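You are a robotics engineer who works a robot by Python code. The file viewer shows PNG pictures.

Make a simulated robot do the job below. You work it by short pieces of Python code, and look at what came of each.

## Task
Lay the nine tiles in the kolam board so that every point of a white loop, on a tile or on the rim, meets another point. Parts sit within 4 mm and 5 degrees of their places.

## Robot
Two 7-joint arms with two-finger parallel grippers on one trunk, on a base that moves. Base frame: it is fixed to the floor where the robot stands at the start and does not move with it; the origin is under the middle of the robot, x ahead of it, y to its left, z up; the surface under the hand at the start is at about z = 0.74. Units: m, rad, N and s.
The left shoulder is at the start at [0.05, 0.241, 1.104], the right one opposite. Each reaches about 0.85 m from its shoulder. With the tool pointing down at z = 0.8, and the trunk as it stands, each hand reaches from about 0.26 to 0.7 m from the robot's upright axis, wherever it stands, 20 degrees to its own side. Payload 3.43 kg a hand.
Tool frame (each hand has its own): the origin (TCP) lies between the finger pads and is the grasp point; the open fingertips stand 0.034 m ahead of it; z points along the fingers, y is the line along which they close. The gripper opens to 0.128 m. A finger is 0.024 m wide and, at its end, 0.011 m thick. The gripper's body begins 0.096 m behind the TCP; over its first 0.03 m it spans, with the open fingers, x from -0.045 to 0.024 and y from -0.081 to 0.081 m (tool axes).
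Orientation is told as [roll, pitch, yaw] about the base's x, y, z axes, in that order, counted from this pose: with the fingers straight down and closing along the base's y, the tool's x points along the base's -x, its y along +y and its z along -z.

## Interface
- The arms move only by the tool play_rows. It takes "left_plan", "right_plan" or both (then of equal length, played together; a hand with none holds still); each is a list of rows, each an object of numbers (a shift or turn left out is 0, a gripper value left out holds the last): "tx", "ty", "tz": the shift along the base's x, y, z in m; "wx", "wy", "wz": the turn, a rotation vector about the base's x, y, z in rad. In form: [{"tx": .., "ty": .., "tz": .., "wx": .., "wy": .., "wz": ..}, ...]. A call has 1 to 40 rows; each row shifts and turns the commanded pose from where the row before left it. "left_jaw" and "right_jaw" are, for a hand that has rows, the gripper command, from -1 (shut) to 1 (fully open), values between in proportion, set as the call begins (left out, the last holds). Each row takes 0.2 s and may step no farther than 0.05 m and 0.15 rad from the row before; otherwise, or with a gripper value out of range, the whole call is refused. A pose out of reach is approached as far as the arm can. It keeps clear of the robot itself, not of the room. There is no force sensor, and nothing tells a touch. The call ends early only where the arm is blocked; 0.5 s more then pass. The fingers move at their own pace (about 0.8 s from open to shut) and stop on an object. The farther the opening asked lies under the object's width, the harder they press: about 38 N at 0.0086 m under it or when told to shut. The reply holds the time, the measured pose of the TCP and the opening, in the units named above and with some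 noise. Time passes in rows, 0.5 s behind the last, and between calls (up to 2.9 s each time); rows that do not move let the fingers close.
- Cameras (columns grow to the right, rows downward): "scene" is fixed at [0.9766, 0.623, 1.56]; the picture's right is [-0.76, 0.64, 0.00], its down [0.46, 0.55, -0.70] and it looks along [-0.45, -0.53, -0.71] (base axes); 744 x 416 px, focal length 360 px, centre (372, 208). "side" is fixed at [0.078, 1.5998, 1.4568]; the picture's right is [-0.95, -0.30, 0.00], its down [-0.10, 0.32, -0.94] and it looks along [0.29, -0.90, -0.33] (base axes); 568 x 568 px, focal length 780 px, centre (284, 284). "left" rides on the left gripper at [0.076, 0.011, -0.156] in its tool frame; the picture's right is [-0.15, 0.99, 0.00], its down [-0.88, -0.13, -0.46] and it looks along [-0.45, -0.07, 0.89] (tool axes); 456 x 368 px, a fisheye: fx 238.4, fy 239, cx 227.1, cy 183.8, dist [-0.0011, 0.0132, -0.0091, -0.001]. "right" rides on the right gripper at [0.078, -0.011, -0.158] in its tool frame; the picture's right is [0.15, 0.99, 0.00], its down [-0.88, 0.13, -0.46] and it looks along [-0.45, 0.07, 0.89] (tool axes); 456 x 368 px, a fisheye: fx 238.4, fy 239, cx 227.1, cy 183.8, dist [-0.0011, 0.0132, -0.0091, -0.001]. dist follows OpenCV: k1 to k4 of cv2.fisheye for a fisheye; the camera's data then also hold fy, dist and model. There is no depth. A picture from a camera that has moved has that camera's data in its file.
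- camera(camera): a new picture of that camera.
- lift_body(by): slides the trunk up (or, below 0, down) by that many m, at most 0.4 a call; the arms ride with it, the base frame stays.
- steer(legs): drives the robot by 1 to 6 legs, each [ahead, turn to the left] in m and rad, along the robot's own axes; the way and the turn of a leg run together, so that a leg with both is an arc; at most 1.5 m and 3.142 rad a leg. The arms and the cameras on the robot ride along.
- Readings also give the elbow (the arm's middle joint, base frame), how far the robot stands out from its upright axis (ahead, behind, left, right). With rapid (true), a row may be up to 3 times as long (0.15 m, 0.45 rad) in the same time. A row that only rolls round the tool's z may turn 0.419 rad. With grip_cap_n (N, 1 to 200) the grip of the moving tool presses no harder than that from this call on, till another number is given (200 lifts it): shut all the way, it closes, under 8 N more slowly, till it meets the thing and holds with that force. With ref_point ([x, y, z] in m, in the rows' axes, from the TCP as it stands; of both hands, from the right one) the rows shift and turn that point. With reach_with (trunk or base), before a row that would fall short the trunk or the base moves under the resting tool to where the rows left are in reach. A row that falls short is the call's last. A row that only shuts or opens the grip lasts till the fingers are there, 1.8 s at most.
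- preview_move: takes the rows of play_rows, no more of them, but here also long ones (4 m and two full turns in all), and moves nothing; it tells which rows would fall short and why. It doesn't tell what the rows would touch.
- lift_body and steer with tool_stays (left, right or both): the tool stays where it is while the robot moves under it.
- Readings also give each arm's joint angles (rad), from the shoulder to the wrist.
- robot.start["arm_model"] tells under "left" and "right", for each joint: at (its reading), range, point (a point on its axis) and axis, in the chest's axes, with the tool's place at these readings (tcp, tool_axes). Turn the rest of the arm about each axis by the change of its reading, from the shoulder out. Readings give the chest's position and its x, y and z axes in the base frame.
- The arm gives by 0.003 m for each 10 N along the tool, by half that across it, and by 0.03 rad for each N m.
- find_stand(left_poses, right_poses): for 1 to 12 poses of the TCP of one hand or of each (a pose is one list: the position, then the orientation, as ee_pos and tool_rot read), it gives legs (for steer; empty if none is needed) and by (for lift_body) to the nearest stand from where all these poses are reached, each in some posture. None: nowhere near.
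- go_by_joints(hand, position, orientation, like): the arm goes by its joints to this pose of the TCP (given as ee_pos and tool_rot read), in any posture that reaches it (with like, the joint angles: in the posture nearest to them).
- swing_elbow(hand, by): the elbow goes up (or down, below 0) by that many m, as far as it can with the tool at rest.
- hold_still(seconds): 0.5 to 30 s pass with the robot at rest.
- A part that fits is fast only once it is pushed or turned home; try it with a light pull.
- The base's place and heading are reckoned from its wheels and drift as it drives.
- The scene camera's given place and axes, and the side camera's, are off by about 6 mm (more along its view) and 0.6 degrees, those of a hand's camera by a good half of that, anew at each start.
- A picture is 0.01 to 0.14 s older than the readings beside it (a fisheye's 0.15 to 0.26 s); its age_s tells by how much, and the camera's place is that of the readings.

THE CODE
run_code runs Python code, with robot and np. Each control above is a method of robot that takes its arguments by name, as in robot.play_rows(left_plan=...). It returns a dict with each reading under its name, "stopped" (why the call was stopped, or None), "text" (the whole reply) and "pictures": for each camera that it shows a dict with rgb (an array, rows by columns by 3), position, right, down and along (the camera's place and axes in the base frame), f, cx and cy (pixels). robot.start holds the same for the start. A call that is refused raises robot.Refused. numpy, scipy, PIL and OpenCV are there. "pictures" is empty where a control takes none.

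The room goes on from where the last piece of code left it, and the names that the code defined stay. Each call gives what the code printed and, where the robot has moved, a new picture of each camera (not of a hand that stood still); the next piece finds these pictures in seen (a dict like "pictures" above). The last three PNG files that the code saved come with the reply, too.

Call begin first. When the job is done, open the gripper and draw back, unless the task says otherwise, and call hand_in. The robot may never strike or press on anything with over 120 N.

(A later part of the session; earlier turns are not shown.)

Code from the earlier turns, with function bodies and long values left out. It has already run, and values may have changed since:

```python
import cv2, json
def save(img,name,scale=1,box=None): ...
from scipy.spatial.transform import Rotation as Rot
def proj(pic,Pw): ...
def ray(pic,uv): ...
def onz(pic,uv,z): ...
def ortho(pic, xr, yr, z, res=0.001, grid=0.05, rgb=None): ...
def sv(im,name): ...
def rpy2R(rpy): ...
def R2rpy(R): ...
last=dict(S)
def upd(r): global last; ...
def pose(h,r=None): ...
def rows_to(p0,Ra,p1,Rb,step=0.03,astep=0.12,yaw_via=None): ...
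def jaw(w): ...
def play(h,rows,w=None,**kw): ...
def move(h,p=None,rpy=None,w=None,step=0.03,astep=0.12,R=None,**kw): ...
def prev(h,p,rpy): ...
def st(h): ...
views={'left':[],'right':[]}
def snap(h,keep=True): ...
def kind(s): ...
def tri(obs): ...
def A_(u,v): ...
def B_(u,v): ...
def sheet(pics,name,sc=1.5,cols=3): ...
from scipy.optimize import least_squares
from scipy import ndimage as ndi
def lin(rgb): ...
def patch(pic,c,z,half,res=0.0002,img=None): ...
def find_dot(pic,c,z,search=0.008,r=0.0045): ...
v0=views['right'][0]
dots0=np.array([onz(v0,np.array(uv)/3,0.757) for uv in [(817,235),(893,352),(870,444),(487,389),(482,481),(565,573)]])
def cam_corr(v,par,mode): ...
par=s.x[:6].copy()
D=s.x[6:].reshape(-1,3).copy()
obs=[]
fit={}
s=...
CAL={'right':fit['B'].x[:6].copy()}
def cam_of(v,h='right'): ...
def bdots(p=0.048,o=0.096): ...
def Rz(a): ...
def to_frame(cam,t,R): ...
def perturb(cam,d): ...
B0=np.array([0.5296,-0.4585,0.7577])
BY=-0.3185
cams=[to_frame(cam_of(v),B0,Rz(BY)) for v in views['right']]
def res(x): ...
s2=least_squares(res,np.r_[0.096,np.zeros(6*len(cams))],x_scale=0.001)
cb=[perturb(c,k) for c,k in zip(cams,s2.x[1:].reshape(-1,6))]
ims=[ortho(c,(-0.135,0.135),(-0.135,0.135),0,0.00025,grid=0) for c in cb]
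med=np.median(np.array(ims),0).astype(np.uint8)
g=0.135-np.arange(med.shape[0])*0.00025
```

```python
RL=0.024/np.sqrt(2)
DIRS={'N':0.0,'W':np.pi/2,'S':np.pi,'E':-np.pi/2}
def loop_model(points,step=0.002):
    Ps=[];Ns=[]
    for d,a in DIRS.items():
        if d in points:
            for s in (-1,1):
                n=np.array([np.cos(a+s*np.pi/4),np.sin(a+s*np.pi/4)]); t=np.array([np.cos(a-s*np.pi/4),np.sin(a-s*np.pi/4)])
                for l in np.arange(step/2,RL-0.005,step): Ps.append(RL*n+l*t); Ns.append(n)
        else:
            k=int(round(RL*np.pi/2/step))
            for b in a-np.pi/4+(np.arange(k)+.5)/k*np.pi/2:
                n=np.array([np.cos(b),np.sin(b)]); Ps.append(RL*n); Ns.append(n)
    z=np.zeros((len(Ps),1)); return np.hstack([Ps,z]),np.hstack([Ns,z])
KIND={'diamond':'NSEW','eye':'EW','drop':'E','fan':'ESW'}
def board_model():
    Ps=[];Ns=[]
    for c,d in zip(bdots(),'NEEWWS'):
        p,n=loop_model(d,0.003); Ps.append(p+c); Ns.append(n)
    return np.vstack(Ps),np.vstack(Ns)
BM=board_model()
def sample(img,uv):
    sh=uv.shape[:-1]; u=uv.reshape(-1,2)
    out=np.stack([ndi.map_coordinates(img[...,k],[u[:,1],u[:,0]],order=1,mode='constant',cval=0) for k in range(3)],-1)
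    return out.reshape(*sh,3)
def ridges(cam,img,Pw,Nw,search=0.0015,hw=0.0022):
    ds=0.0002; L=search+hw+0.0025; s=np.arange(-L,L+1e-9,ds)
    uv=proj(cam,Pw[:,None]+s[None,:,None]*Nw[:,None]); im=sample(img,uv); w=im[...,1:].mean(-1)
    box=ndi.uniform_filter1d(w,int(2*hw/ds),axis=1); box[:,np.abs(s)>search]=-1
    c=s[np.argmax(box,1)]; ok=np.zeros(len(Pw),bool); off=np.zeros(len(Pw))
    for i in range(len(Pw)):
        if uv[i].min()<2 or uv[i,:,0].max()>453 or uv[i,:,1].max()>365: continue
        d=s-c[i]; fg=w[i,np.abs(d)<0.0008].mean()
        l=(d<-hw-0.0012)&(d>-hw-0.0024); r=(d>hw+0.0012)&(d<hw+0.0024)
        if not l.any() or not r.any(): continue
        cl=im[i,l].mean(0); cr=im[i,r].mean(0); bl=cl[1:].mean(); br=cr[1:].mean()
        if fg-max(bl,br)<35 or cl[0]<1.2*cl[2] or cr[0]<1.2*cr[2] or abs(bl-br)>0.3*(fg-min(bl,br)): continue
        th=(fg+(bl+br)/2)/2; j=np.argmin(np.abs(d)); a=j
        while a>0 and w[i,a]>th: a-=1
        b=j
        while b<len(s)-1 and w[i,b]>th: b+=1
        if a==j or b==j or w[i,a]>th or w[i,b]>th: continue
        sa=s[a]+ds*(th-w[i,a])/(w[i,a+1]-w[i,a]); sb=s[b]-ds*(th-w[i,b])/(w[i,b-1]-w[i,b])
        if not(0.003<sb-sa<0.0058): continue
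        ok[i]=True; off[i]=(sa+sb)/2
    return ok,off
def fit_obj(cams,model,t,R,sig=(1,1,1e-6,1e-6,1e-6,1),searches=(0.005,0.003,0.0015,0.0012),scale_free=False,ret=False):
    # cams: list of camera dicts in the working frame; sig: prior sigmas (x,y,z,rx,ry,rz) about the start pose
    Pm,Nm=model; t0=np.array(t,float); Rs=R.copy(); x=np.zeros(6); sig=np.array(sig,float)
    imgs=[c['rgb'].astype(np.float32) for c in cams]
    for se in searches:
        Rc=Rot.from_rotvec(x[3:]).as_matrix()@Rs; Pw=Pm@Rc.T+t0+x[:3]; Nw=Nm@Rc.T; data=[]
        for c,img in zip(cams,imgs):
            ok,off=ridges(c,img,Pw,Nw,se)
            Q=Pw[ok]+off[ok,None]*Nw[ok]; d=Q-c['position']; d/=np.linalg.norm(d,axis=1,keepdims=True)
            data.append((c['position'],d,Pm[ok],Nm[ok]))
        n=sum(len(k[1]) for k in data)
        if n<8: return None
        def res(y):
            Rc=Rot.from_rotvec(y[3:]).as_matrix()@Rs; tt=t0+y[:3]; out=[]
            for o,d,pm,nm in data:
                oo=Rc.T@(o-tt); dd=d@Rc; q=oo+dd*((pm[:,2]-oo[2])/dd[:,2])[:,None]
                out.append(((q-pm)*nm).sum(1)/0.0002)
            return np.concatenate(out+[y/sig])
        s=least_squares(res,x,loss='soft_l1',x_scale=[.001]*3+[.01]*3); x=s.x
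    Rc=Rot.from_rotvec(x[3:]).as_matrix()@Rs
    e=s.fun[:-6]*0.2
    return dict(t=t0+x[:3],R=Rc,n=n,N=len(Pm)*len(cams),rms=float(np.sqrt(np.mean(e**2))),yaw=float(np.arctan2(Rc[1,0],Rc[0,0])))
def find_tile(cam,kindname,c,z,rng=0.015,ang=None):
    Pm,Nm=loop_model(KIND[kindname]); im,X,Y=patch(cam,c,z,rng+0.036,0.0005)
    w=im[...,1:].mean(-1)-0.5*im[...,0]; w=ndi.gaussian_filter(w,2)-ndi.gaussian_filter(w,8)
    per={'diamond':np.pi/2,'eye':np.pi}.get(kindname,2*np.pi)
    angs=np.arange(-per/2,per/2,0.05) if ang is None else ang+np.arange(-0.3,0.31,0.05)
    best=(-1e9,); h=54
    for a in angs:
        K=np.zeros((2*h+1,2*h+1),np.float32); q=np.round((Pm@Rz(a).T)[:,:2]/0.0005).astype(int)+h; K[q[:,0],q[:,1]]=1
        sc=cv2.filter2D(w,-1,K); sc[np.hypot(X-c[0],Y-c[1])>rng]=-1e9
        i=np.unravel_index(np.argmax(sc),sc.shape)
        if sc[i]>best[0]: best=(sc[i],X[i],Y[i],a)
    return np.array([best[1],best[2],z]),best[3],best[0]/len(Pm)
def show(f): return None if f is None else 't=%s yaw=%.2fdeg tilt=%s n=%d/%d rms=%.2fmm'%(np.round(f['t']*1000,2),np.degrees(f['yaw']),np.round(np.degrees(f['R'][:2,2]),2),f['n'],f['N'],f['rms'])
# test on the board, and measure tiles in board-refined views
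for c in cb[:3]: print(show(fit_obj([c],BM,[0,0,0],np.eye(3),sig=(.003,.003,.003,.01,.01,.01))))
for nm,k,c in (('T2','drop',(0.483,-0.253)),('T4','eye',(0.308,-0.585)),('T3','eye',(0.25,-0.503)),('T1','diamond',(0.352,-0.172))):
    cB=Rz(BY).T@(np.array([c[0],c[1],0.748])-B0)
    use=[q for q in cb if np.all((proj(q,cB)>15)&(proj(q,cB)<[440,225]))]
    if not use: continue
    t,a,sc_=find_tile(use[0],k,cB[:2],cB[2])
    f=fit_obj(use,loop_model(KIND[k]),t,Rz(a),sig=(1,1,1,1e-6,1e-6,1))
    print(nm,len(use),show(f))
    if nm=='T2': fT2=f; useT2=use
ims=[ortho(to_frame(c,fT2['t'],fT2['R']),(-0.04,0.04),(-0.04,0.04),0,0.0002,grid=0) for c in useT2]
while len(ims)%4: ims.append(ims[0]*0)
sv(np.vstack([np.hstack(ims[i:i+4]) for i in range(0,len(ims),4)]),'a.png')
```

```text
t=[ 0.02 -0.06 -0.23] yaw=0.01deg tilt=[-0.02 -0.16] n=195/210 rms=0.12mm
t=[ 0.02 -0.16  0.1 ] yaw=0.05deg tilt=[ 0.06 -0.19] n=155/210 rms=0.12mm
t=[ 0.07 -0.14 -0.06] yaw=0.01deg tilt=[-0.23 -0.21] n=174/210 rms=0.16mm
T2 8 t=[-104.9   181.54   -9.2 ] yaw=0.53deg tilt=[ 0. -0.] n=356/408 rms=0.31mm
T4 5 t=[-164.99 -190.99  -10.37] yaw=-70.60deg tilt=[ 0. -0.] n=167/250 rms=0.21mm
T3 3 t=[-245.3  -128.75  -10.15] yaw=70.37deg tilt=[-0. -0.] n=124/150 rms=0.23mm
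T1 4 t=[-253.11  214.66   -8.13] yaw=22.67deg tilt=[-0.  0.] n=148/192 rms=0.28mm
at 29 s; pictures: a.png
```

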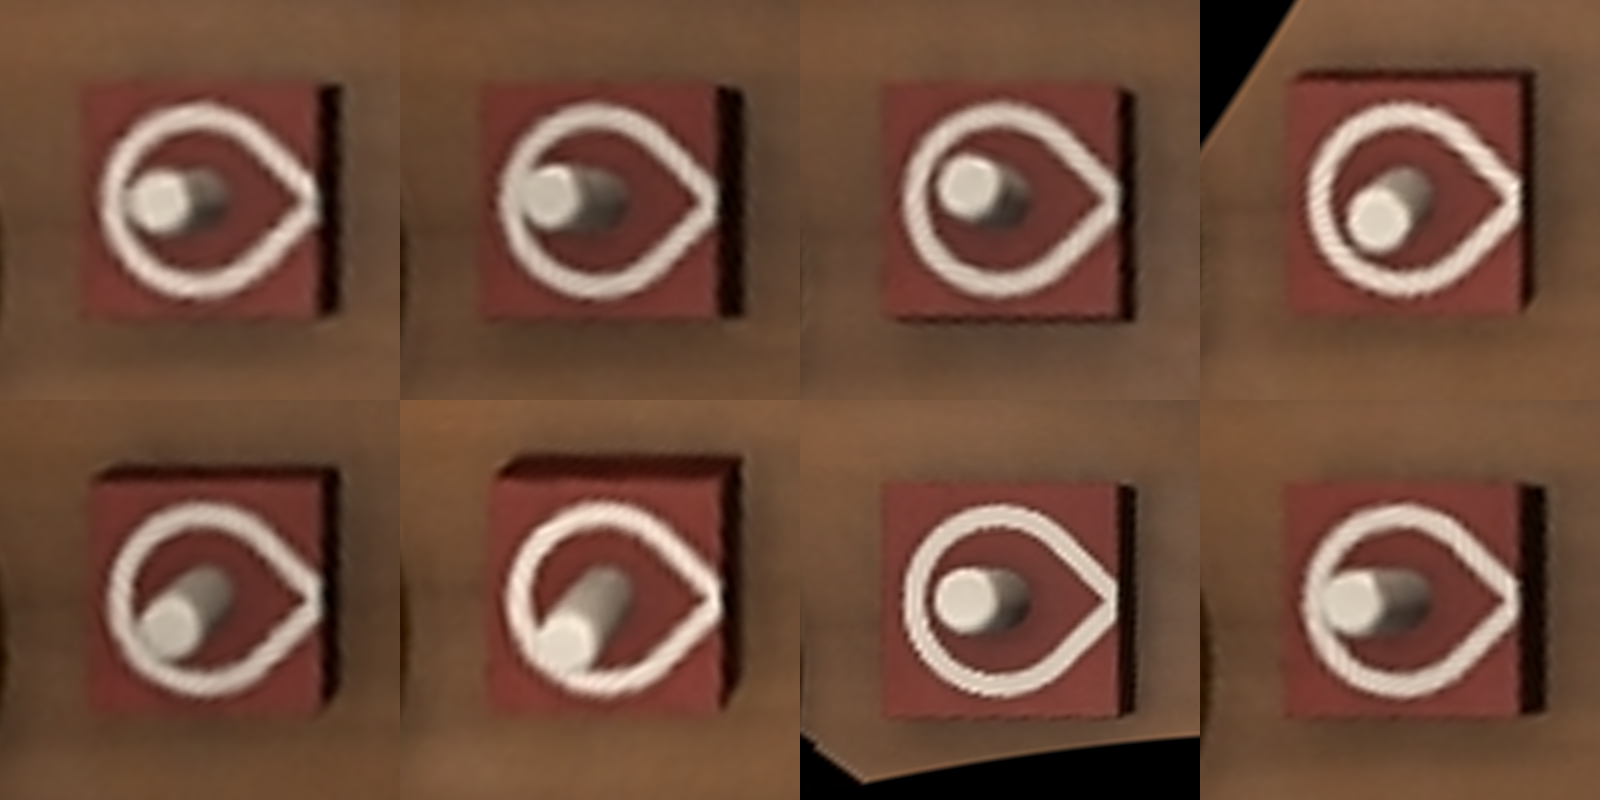

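```python
kn=[(160,201),(547,197),(966,188),(1376,221),(170,629),(563,647),(965,602),(1348,602)]
band=[(318,341),(717,743),(1117,1135),(1519,1533),(320,339),(718,737),(1117,1135),(1518,1545)]
for i,c in enumerate(useT2):
    q=to_frame(c,fT2['t'],fT2['R']); o=q['position']
    kx=0.04-(kn[i][1]-400*(i//4))*0.0002; ky=0.04-(kn[i][0]-400*(i%4))*0.0002
    k=np.array([kx,ky]); h=o[2]*np.linalg.norm(k)/np.linalg.norm(k-o[:2])
    y1=-0.0234; y2=y1-(band[i][1]-band[i][0])*0.0002
    th=o[2]*(y1-y2)/(y2-o[1])
    print(np.round(o,3),'knob h %.1f thick %.1f'%(h*1000,th*1000))
ims=[ortho(cb[i],(-0.08,0.08),(-0.08,0.08),0,0.0002,grid=0) for i in (8,9)]
sv(np.clip(np.hstack(ims).astype(float)*2,0,255).astype(np.uint8),'a.png')
print([np.round(cb[i]['position'],3) for i in (8,9)])
```

```text
[ 0.01  -0.199  0.343] knob h 13.3 thick 9.3
[-0.014 -0.19   0.274] knob h 14.5 thick 8.8
[-0.052 -0.135  0.292] knob h 13.9 thick 9.7
[ 0.101 -0.114  0.303] knob h 12.1 thick 9.6
[ 0.124 -0.138  0.281] knob h 12.1 thick 9.6
[ 0.165 -0.134  0.242] knob h 12.9 thick 8.6
[ 0.002 -0.114  0.232] knob h 13.5 thick 9.6
[ 0.012 -0.171  0.243] knob h 13.9 thick 9.2
[array([-0.077,  0.114,  0.2  ]), array([-0.102,  0.068,  0.223])]
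at 29 s; pictures: a.png
```

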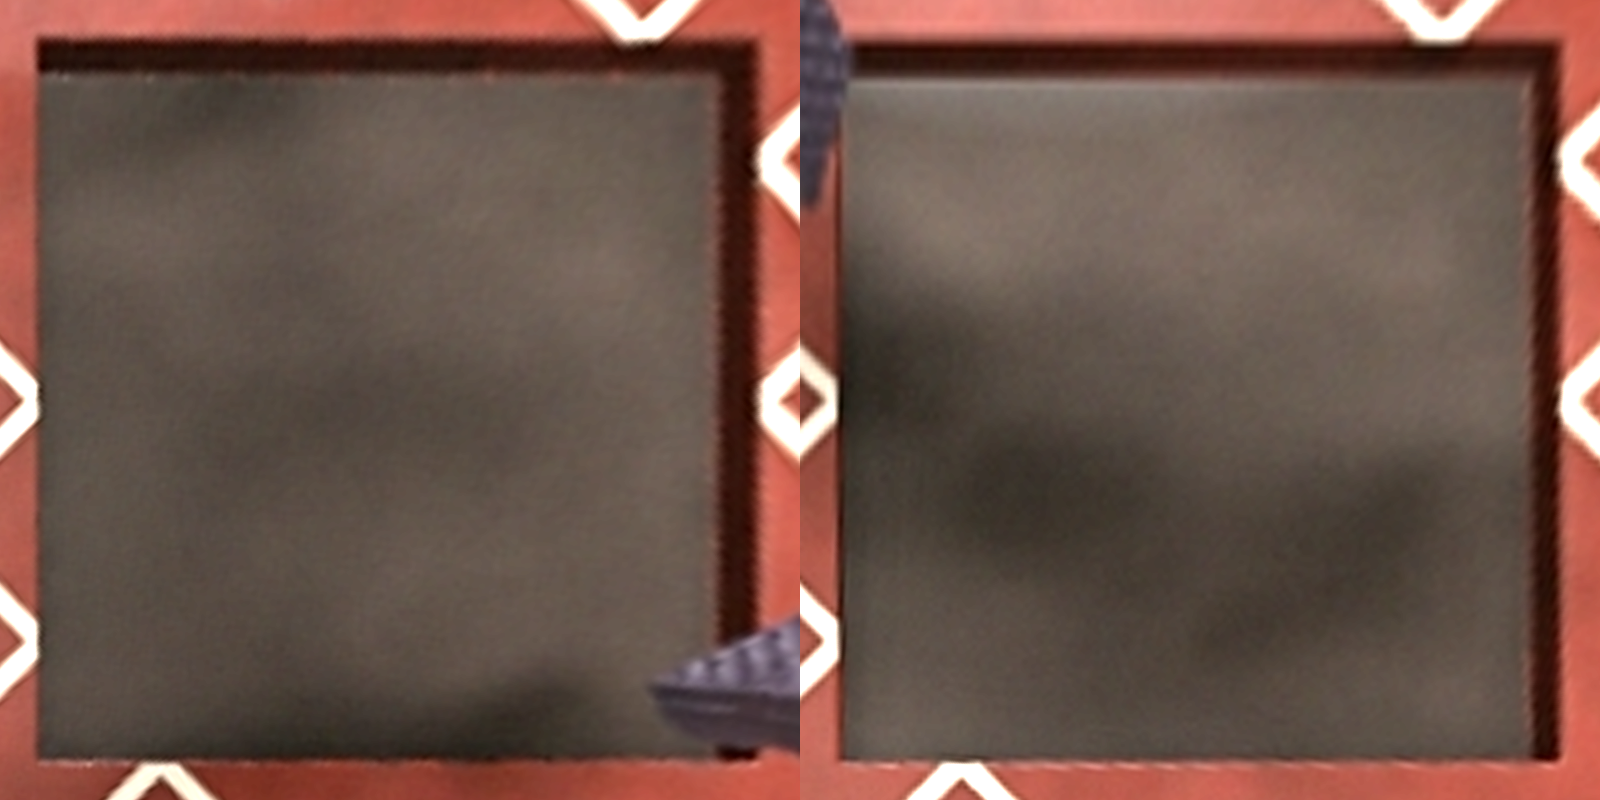

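```python
def B2W(p): return B0+Rz(BY)@np.asarray(p,float)
T4=B2W([-0.16499,-0.19099,-0.0097]); T3=B2W([-0.2453,-0.12875,-0.0097]); T2=B2W([-0.1049,0.18154,-0.0097]); T1=B2W([-0.25311,0.21466,-0.0097])
print(T1,T2,T3,T4)
move('right',[0.50,-0.45,0.87],[0,0,-0.32])
print(prev('right',[T4[0],T4[1],0.84],[0,0,-0.32-1.232]))
move('right',[T4[0],T4[1],0.87],[0,0,-0.32-1.232])
move('right',[T4[0],T4[1],0.83]); vA=snap('right')
play('right',[{}]*3,w=0.03); st('right'); vB=snap('right')
def tip_overlay(v,h,sc=6,box=(130,110,330,230),cal=True):
    cam=cam_of(v,h) if cal else cam_corr(v,np.zeros(6),'B' if h=='right' else 'A'); w=v['w']
    im=cv2.resize(np.ascontiguousarray(v['rgb'][box[1]:box[3],box[0]:box[2]]),None,fx=sc,fy=sc,interpolation=cv2.INTER_CUBIC)
    im=np.clip((im/255.)**0.7*255,0,255).astype(np.uint8)
    for s in (-1,1):
        for pt in ([0.012,s*w/2,0.034],[-0.012,s*w/2,0.034],[0.012,s*(w/2+0.011),0.034],[0.012,s*w/2,0.0]):
            uv=(proj(cam,v['tp']+v['tR']@np.array(pt))-box[:2]+0.5)*sc-0.5
            cv2.circle(im,tuple(np.round(uv).astype(int)),3,(0,255,0),-1)
    return im
sv(np.vstack([tip_overlay(vA,'right'),tip_overlay(vB,'right')]),'a.png')
```

```text
[ 0.356439   -0.17537661  0.748     ] [ 0.48682368 -0.2532417   0.748     ] [ 0.25631999 -0.50396085  0.748     ] [ 0.31310092 -0.58821903  0.748     ]
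every row is in reach
right [0.3127, -0.5893, 0.8297] [0.0, -0.002, -1.553] w 0.0295 q [-0.464, 1.218, 0.661, 1.679, -1.871, 1.766, -1.702] elb [0.0207, -0.5359, 1.0141] base [-0.0012, -0.0026, 0.004] chest [0.0002, 0.0005, 1.1049]
at 35 s; pictures: scene, right, side, a.png
```

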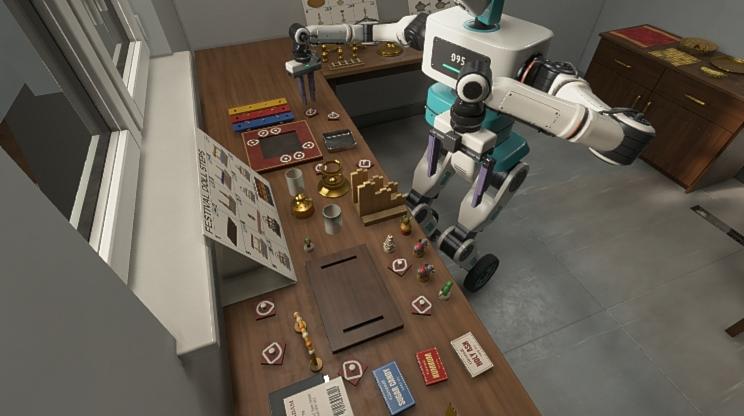

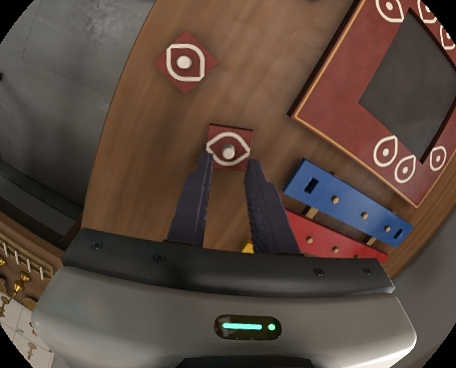

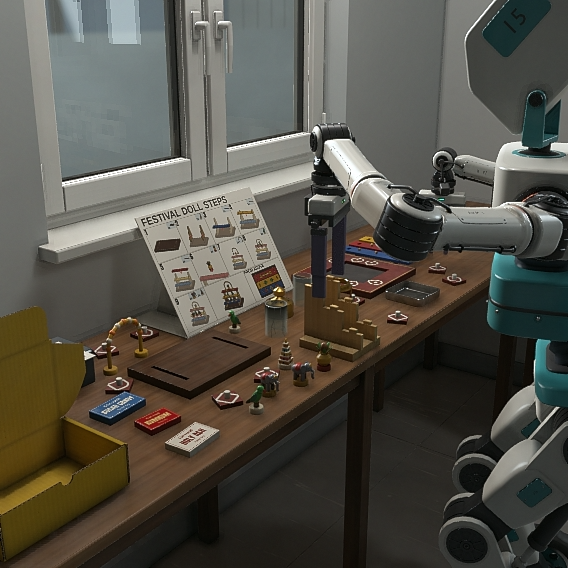

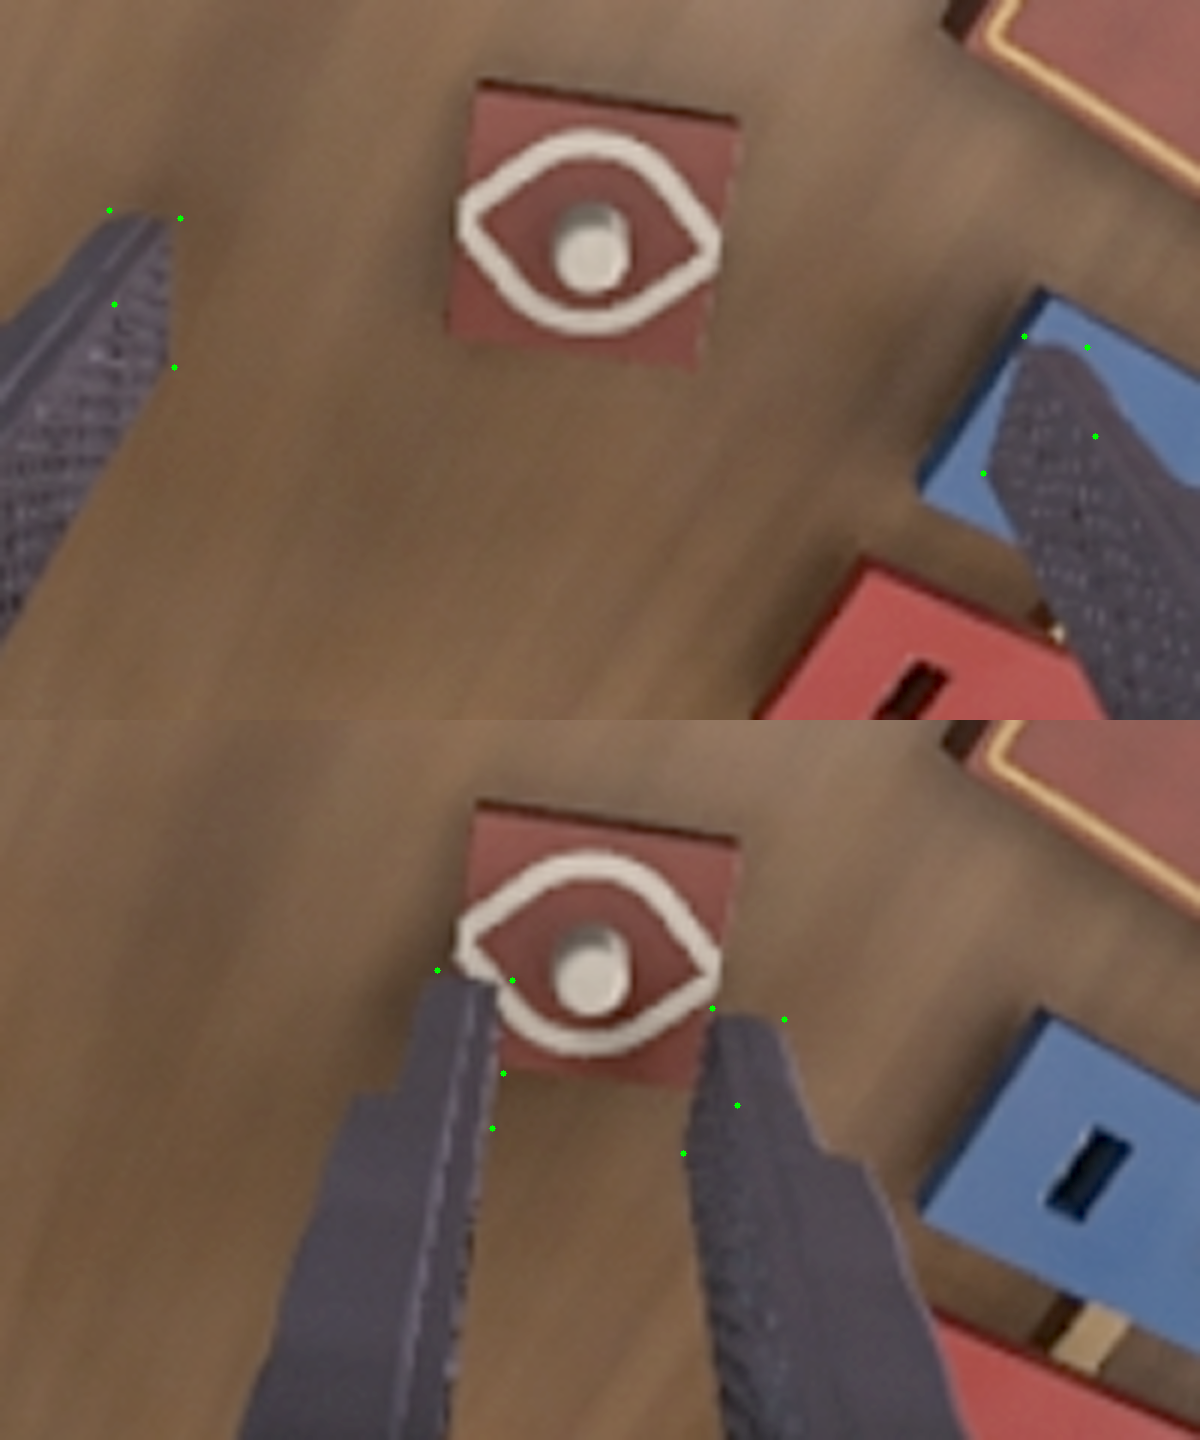

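```python
for scl in (0.96,0.97,0.98,0.99,1.0,1.01):
    m=loop_model('E'); f=fit_obj(useT2,(m[0]*scl,m[1]),fT2['t'],fT2['R'],sig=(1,1,1,1e-6,1e-6,1),searches=(0.002,0.0012))
    m=loop_model('EW'); g=fit_obj([cam_of(vA)],(m[0]*scl,m[1]),T4,Rz(-0.32-1.232),sig=(1,1,1,1e-6,1e-6,1))
    print(scl,show(f),'|',show(g))
```

```text
0.96 t=[-104.97  181.5    -9.56] yaw=5.43deg tilt=[ 0. -0.] n=348/408 rms=0.44mm | t=[ 310.87 -584.33  758.45] yaw=-89.20deg tilt=[-0. -0.] n=50/50 rms=0.07mm
0.97 t=[-105.03  181.48   -9.32] yaw=7.15deg tilt=[ 0. -0.] n=356/408 rms=0.52mm | t=[ 311.05 -585.14  756.02] yaw=-89.20deg tilt=[-0. -0.] n=50/50 rms=0.07mm
0.98 t=[-104.85  181.23   -9.03] yaw=0.59deg tilt=[ 0. -0.] n=355/408 rms=0.46mm | t=[ 311.22 -585.95  753.59] yaw=-89.20deg tilt=[-0. -0.] n=50/50 rms=0.07mm
0.99 t=[-104.87  181.38   -9.09] yaw=0.29deg tilt=[ 0. -0.] n=356/408 rms=0.35mm | t=[ 311.4  -586.76  751.17] yaw=-89.20deg tilt=[-0. -0.] n=50/50 rms=0.07mm
1.0 t=[-104.9   181.54   -9.2 ] yaw=0.53deg tilt=[ 0. -0.] n=356/408 rms=0.31mm | t=[ 311.58 -587.57  748.74] yaw=-89.20deg tilt=[-0. -0.] n=50/50 rms=0.07mm
1.01 t=[-104.93  181.68   -9.41] yaw=0.86deg tilt=[0. 0.] n=356/408 rms=0.36mm | t=[ 311.76 -588.38  746.31] yaw=-89.20deg tilt=[-0. -0.] n=50/50 rms=0.08mm
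at 35 s; pictures: none, as the robot has not moved
```

```python
TIP=0.034
def meas_tile(h,kindname,t,R,v=None,tilt=1e-6,zs=0.01,searches=(0.004,0.002,0.0012)):
    v=v or snap(h,False)
    f=fit_obj([cam_of(v,h)],loop_model(KIND[kindname]),t,R,sig=(1,1,zs,tilt,tilt,1),searches=searches)
    if f is not None:
        f['tt']=v['tR'].T@(f['t']-v['tp']); f['Rt']=v['tR'].T@f['R']; f['v']=v
    return f
def crop(v,name,box=(150,100,310,230),sc=6,gam=0.75):
    im=cv2.resize(np.ascontiguousarray(v['rgb'][box[1]:box[3],box[0]:box[2]]),None,fx=sc,fy=sc,interpolation=cv2.INTER_CUBIC)
    im=np.clip((im/255.)**gam*255,0,255).astype(np.uint8)
    if name: sv(im,name)
    return im
f=meas_tile('right','eye',T4,Rz(-1.556)); print(show(f),np.round(f['tt']*1000,1))
yaw=f['yaw']
move('right',f['t']+[0,0,TIP+0.020],[0,0,yaw],step=0.015); st('right')
f=meas_tile('right','eye',f['t'],f['R']); print(show(f),np.round(f['tt']*1000,1)); i1=crop(f['v'],None)
move('right',f['t']+[0,0,TIP+0.004],[0,0,yaw],step=0.006); st('right')
f=meas_tile('right','eye',f['t'],f['R']); print(show(f),np.round(f['tt']*1000,1)); i2=crop(f['v'],None)
sv(np.hstack([i1,i2]),'a.png')
```

```text
t=[ 311.46 -587.82  749.05] yaw=-89.22deg tilt=[-0. -0.] n=45/50 rms=0.08mm [ 1.7 -1.2 80.6]
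right [0.3128, -0.5881, 0.8033] [-0.006, 0.003, -1.562] w 0.0295 q [-0.466, 1.204, 0.593, 1.662, -1.885, 1.7, -1.698] elb [0.0201, -0.5354, 1.0101] base [-0.0012, -0.0026, 0.004] chest [0.0001, 0.0005, 1.1049]
t=[ 312.17 -588.11  748.96] yaw=-88.71deg tilt=[-0. -0.] n=42/50 rms=0.15mm [-0.2 -0.3 54.3]
right [0.3125, -0.587, 0.7863] [0.007, 0.005, -1.559] w 0.0295 q [-0.473, 1.182, 0.571, 1.656, -1.904, 1.656, -1.707] elb [0.0153, -0.5306, 0.9975] base [-0.0012, -0.0026, 0.004] chest [0.0003, 0.0004, 1.1049]
t=[ 311.82 -586.84  745.77] yaw=-89.33deg tilt=[-0. -0.] n=33/50 rms=0.05mm [-0.  -1.  40.5]
at 36 s; pictures: scene, right, side, a.png
```

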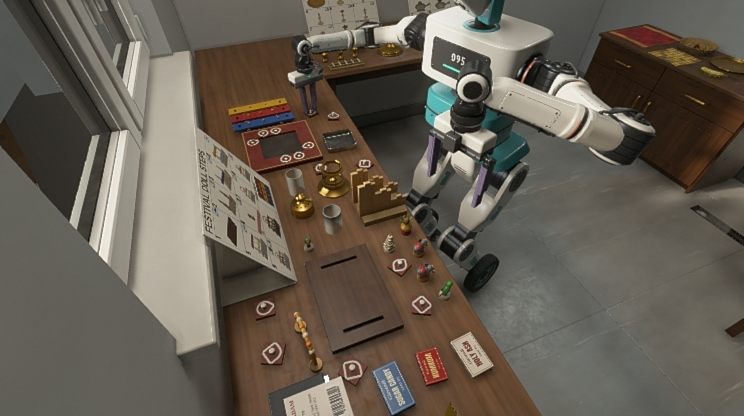

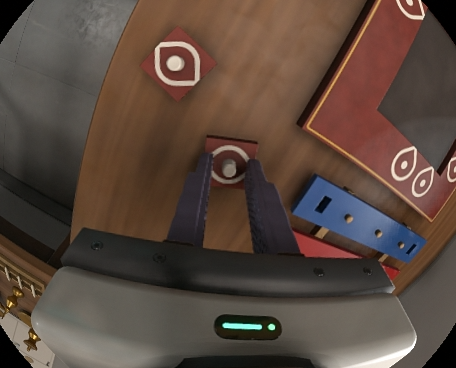

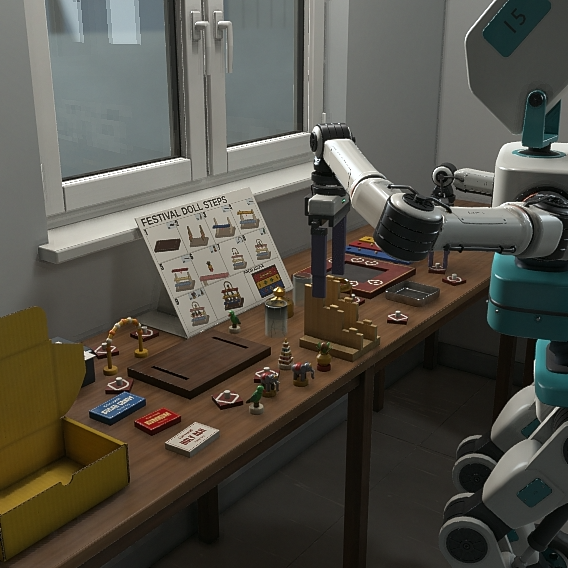

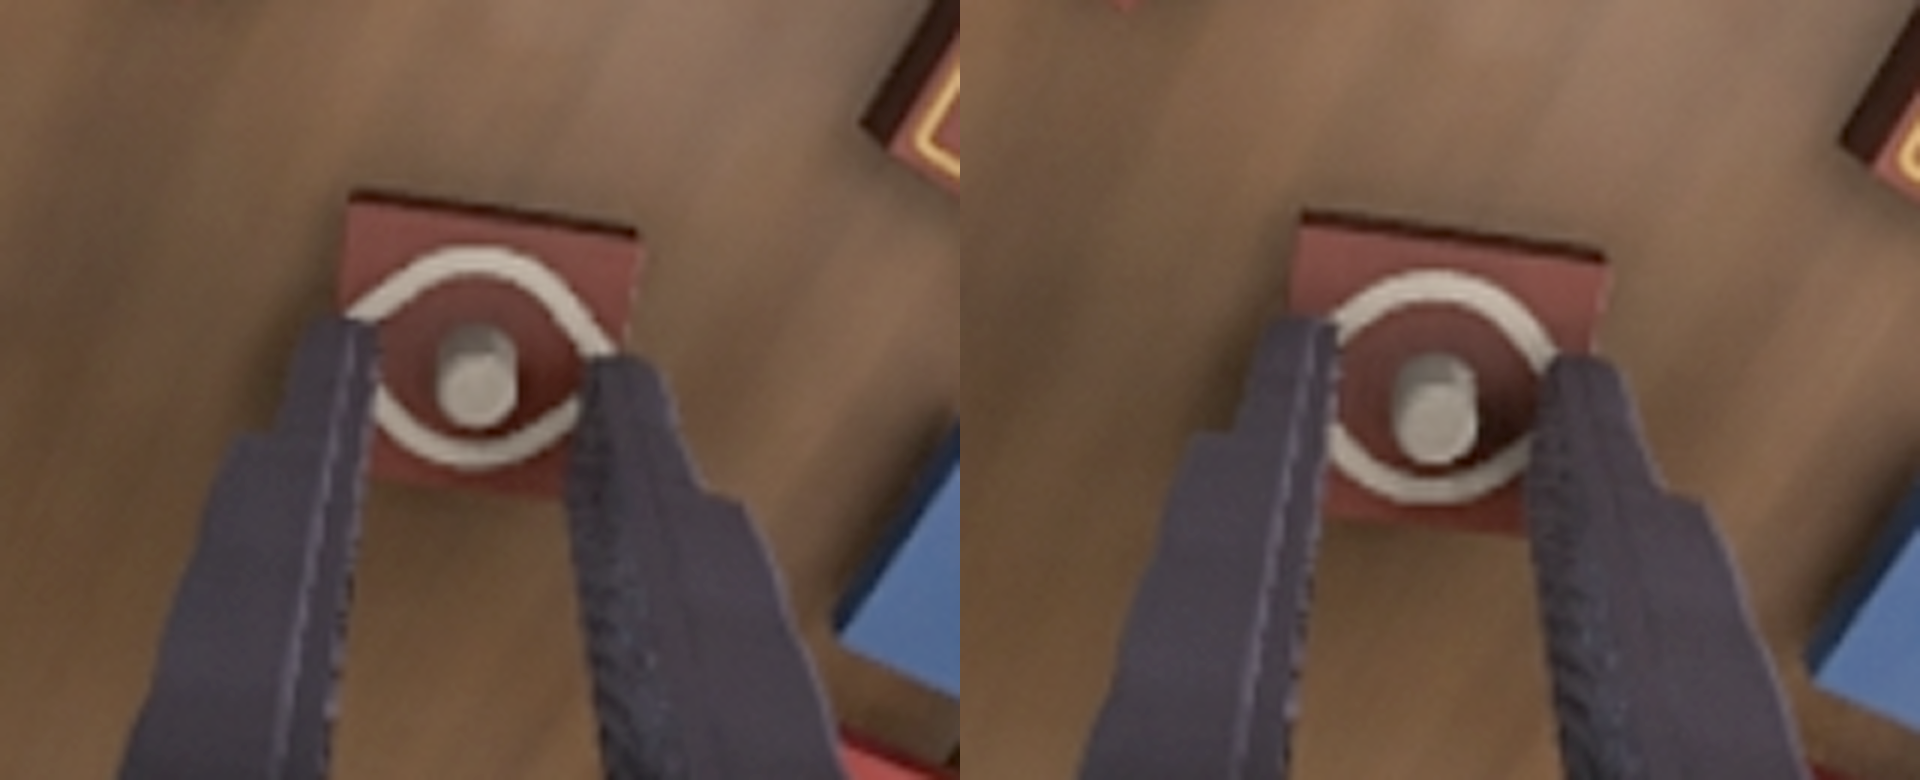

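```python
def settle(s=0.5): upd(robot.hold_still(seconds=s))
settle()
for k in range(3):
    f=meas_tile('right','eye',f['t'],f['R']); print(show(f),np.round(f['tt']*1000,1)); settle(); print(last['right_ee_pos'],last['right_tool_rot'])
```

```text
t=[ 311.85 -586.71  749.2 ] yaw=-89.87deg tilt=[-0. -0.] n=31/50 rms=0.07mm [ 0.2 -1.1 37.6]
[0.3125, -0.5871, 0.7868] [0.008, 0.006, -1.559]
t=[ 311.71 -586.75  749.16] yaw=-88.99deg tilt=[-0. -0.] n=31/50 rms=0.07mm [ 0.1 -1.1 37.6]
[0.3125, -0.5871, 0.7868] [0.008, 0.006, -1.559]
t=[ 311.67 -586.67  749.28] yaw=-90.65deg tilt=[-0. -0.] n=33/50 rms=0.13mm [ 0.2 -1.1 37.5]
[0.3126, -0.5873, 0.7877] [0.008, 0.006, -1.559]
at 38 s; pictures: scene, side
```

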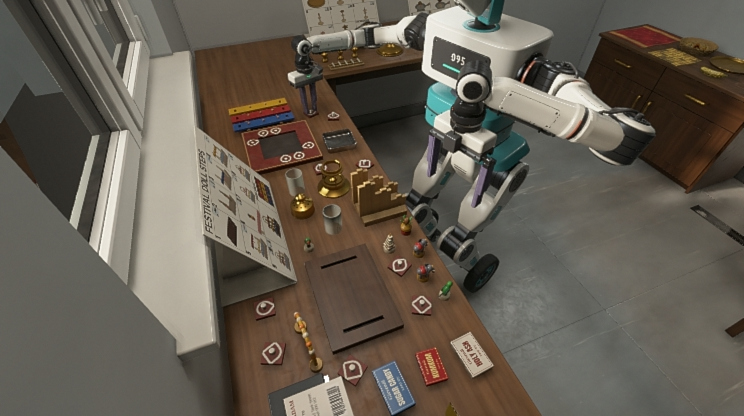

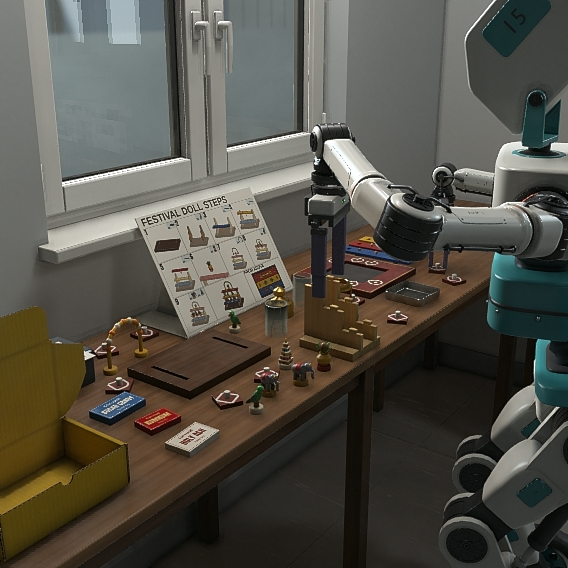

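```python
play('right',[{}]*8,w=0.0,grip_cap_n=20); st('right'); settle()
v1=snap('right',False)
p,R=pose('right'); move('right',p+[0,0,0.05],step=0.015); settle(); st('right')
v2=snap('right',False)
sv(np.hstack([crop(v1,None,(180,115,280,210),9),crop(v2,None,(180,115,280,210),9)]),'a.png')
```

```text
right [0.3127, -0.5873, 0.7875] [0.007, 0.005, -1.553] w 0.0112 q [-0.473, 1.183, 0.572, 1.656, -1.902, 1.655, -1.716] elb [0.0153, -0.5306, 0.9975] base [-0.0012, -0.0026, 0.004] chest [0.0002, 0.0005, 1.1049]
right [0.3119, -0.5874, 0.8367] [0.008, 0.005, -1.553] w 0.0112 q [-0.471, 1.216, 0.693, 1.689, -1.862, 1.784, -1.702] elb [0.0225, -0.5349, 1.0103] base [-0.0012, -0.0026, 0.004] chest [0.0002, 0.0004, 1.1049]
at 43 s; pictures: scene, right, side, a.png
```

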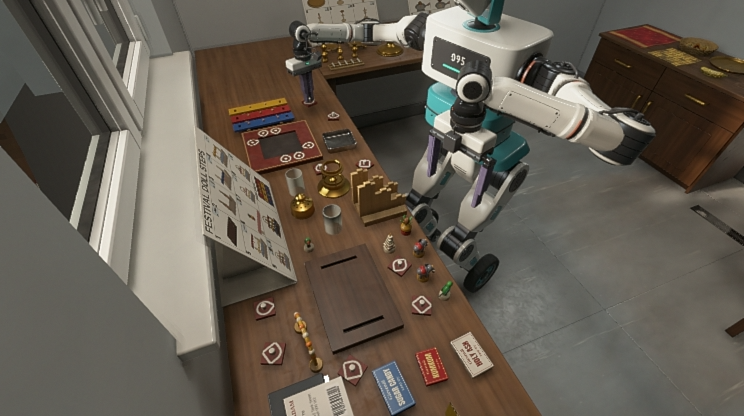

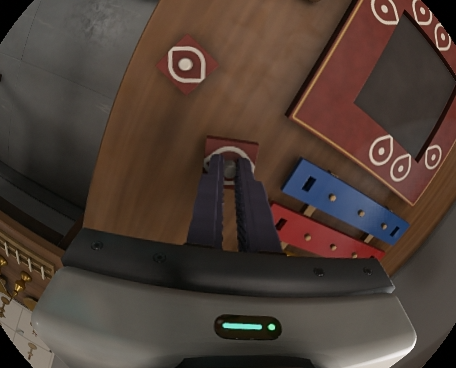

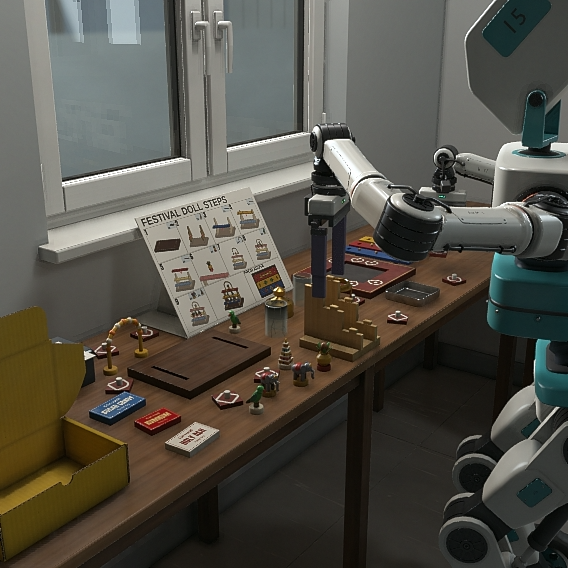

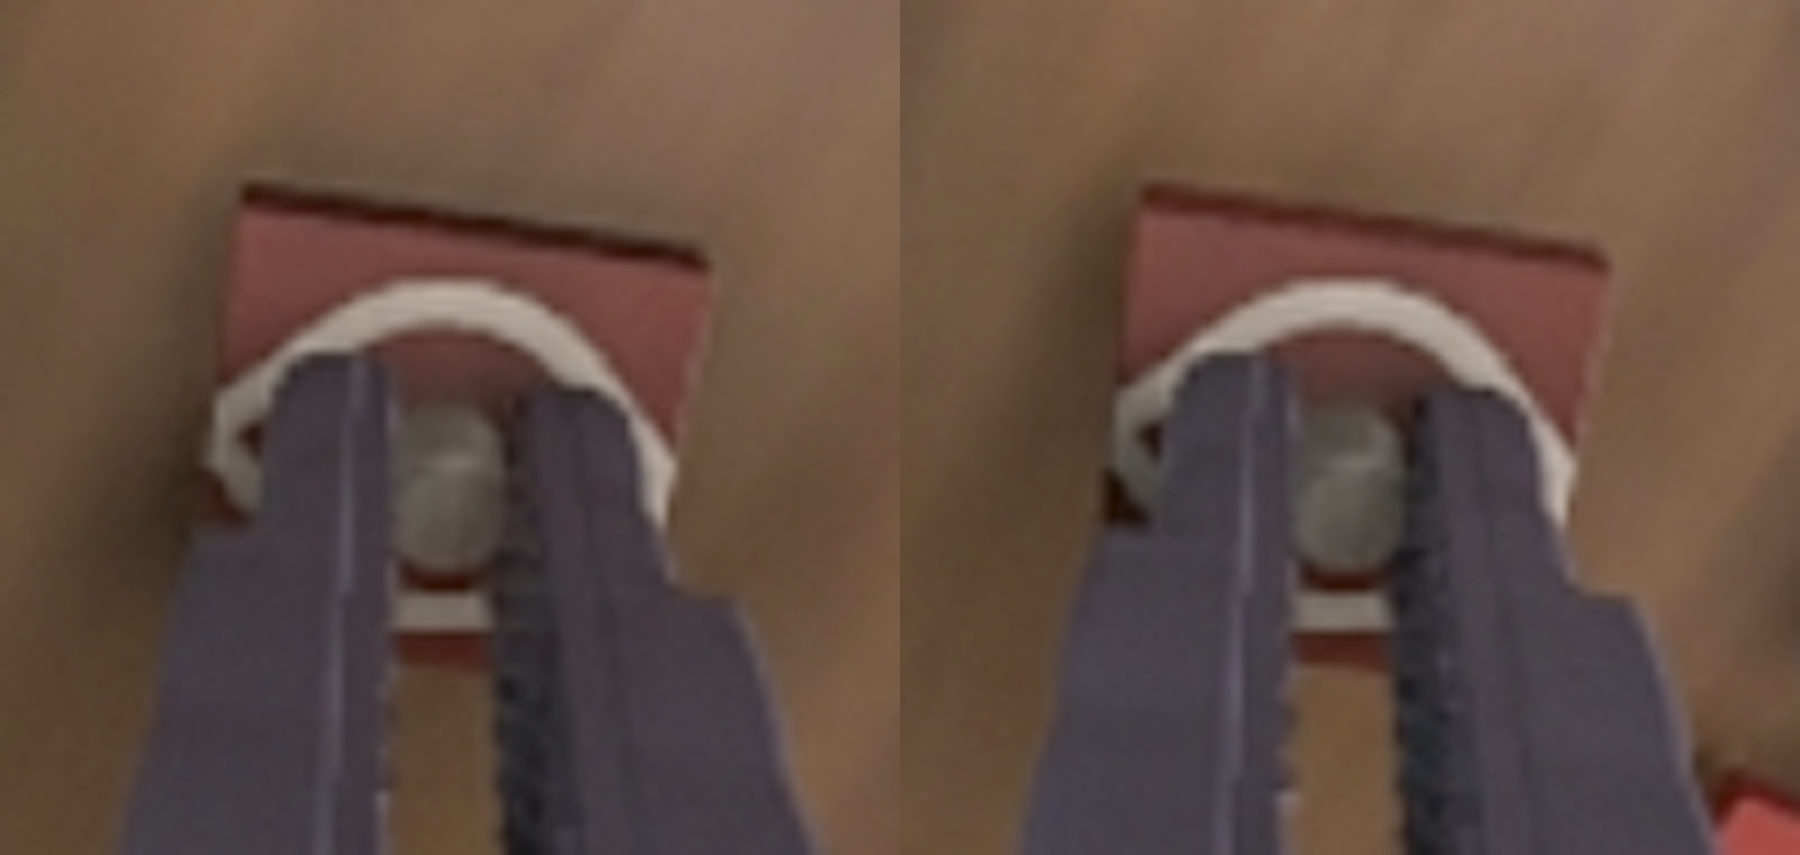

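```python
HS=0.0234
def edge_pts(cam,img,t,R,which):
    # which: list of (normal angle, lateral positions); returns world pts on the tile plane and model pts/normals
    Ps=[];Ns=[]
    for a,ls in which:
        n=np.array([np.cos(a),np.sin(a),0]); tg=np.array([-np.sin(a),np.cos(a),0])
        for l in ls: Ps.append(HS*n+l*tg); Ns.append(n)
    Ps=np.array(Ps);Ns=np.array(Ns); Pw=Ps@R.T+t; Nw=Ns@R.T
    s=np.arange(-0.0024,0.00241,0.0001); im=sample(img,proj(cam,Pw[:,None]+s[None,:,None]*Nw[:,None]))
    off=np.zeros(len(Ps)); ok=np.zeros(len(Ps),bool)
    for i in range(len(Ps)):
        ci=im[i,:6].mean(0)
        if ci[0]<1.3*ci[1] or ci[0]<1.3*ci[2]: continue
        q=im[i]@np.array([1,-0.35,-0.35]); g=-ndi.gaussian_filter1d(q,4,order=1,mode='nearest')
        j=np.argmax(g[6:-6])+6
        if g[j]<0.6 or j in (6,len(s)-7): continue
        off[i]=s[j]+0.0001*0.5*(g[j-1]-g[j+1])/(g[j-1]-2*g[j]+g[j+1]-1e-9); ok[i]=True
    return Pw[ok]+off[ok,None]*Nw[ok],Ps[ok],Ns[ok]
def tool_cam(v,h): return to_frame(cam_of(v,h),v['tp'],v['tR'])
def inhand(v,h,kindname,tt,Rt,verbose=True,edges=True):
    cam=tool_cam(v,h); img=cam['rgb'].astype(np.float32); Pm,Nm=loop_model(KIND[kindname],0.0012)
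    t=np.array(tt,float); R=Rt.copy(); o=cam['position']
    for it in range(4):
        Pw=Pm@R.T+t; Nw=Nm@R.T; ok,off=ridges(cam,img,Pw,Nw,0.002 if it<1 else 0.0012)
        Q=[Pw[ok]+off[ok,None]*Nw[ok]]; M=[Pm[ok]]; N=[Nm[ok]]; tag=[np.zeros(ok.sum())]
        if edges:
            for k in range(4):
                a=k*np.pi/2; n=R@np.array([np.cos(a),np.sin(a),0]); tg=R@np.array([-np.sin(a),np.cos(a),0])
                ls=[l for l in np.arange(-0.021,0.0211,0.001) if (HS*n+l*tg)[0]>0.009 and (abs(l)>0.008 or 'NWSE'[k] not in KIND[kindname])]
                if not ls: continue
                q,m,nn=edge_pts(cam,img,t,R,[(a,ls)]); Q.append(q);M.append(m);N.append(nn);tag.append(np.full(len(q),k+1))
        Q=np.vstack(Q);M=np.vstack(M);N=np.vstack(N);tag=np.concatenate(tag)
        ql=(Q-t)@R
        def res(y):
            q=(ql-[y[0],y[1],0])@Rz(y[2]); return np.r_[(((q-M)*N).sum(1)-(tag>0)*y[3])/0.00015,y[3]/0.0003,y[0]/0.002,y[1]/0.002,y[2]/0.05]
        s=least_squares(res,np.zeros(4),loss='soft_l1',x_scale=[.001,.001,.01,.001]); y=s.x
        t=t+R@np.array([y[0],y[1],0]); R=R@Rz(y[2])
    e=s.fun[:-4]*0.15
    if verbose: print('inhand t',np.round(t*1000,2),'yaw %.2f'%np.degrees(np.arctan2(R[1,0],-R[0,0])),'edge off %.2f'%(y[3]*1000),[(int(k),int((tag==k).sum()),round(float(e[tag==k].mean()),2),round(float(e[tag==k].std()),2)) for k in np.unique(tag)])
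    return t,R
tt=np.array([0.0002,0,0.0383]); Rt=v1['tR'].T@Rz(np.radians(-89.2))
for v in (v1,v2): t_,R_=inhand(v,'right','eye',tt,Rt)
tt,Rt=t_,R_
def cell(r,c): return np.array([(1-r)*0.048,(1-c)*0.048,0])
def tool_for(tw,Rw,tt,Rt):
    R=Rw@Rt.T; return tw-R@tt,R
p,R=tool_for(B2W(cell(0,1)+[0,0,0.045]),Rz(BY),tt,Rt)
pp,_=pose('right'); move('right',[pp[0],pp[1],0.86])
print(prev('right',p,R2rpy(R)))
move('right',p,R=R); settle(); st('right')
def meas_board(v,h='right',t=None,R=None,wide=False):
    t=BRD['t'] if t is None else t; R=BRD['R'] if R is None else R
    return fit_obj([cam_of(v,h)],BM,t,R,sig=(.01,.01,.004,.006,.006,.03),searches=(0.005,0.003,0.0015,0.0012))
BRD=dict(t=B0.copy(),R=Rz(BY))
v=snap('right',False); fb=meas_board(v); print(show(fb)); inhand(v,'right','eye',tt,Rt)
crop(v,'a.png',(110,50,350,250),5);
```

```text
inhand t [-0.11 -0.49 38.3 ] yaw 0.03 edge off 0.22 [(0, 29, 0.02, 0.12), (2, 3, 0.11, 0.13), (3, 43, 0.01, 0.15), (4, 11, -0.05, 0.06)]
inhand t [-0.12 -0.56 38.29] yaw 0.26 edge off 0.20 [(0, 30, 0.05, 0.13), (3, 43, 0.02, 0.15), (4, 12, -0.06, 0.12)]
every row is in reach
right [0.5669, -0.4742, 0.8416] [0.012, 0.003, -0.357] w 0.0 q [-1.164, 2.555, 0.25, 0.874, -0.497, 1.127, -3.007] elb [0.2966, -0.408, 1.1891] base [-0.0012, -0.0026, 0.004] chest [0.0002, 0.0005, 1.1048]
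t=[ 529.23 -456.42  758.84] yaw=-18.27deg tilt=[-0.03 -0.66] n=210/210 rms=0.11mm
inhand t [-0.12 -0.56 38.29] yaw 0.26 edge off 0.00 []
at 48 s; pictures: scene, right, side, a.png
```

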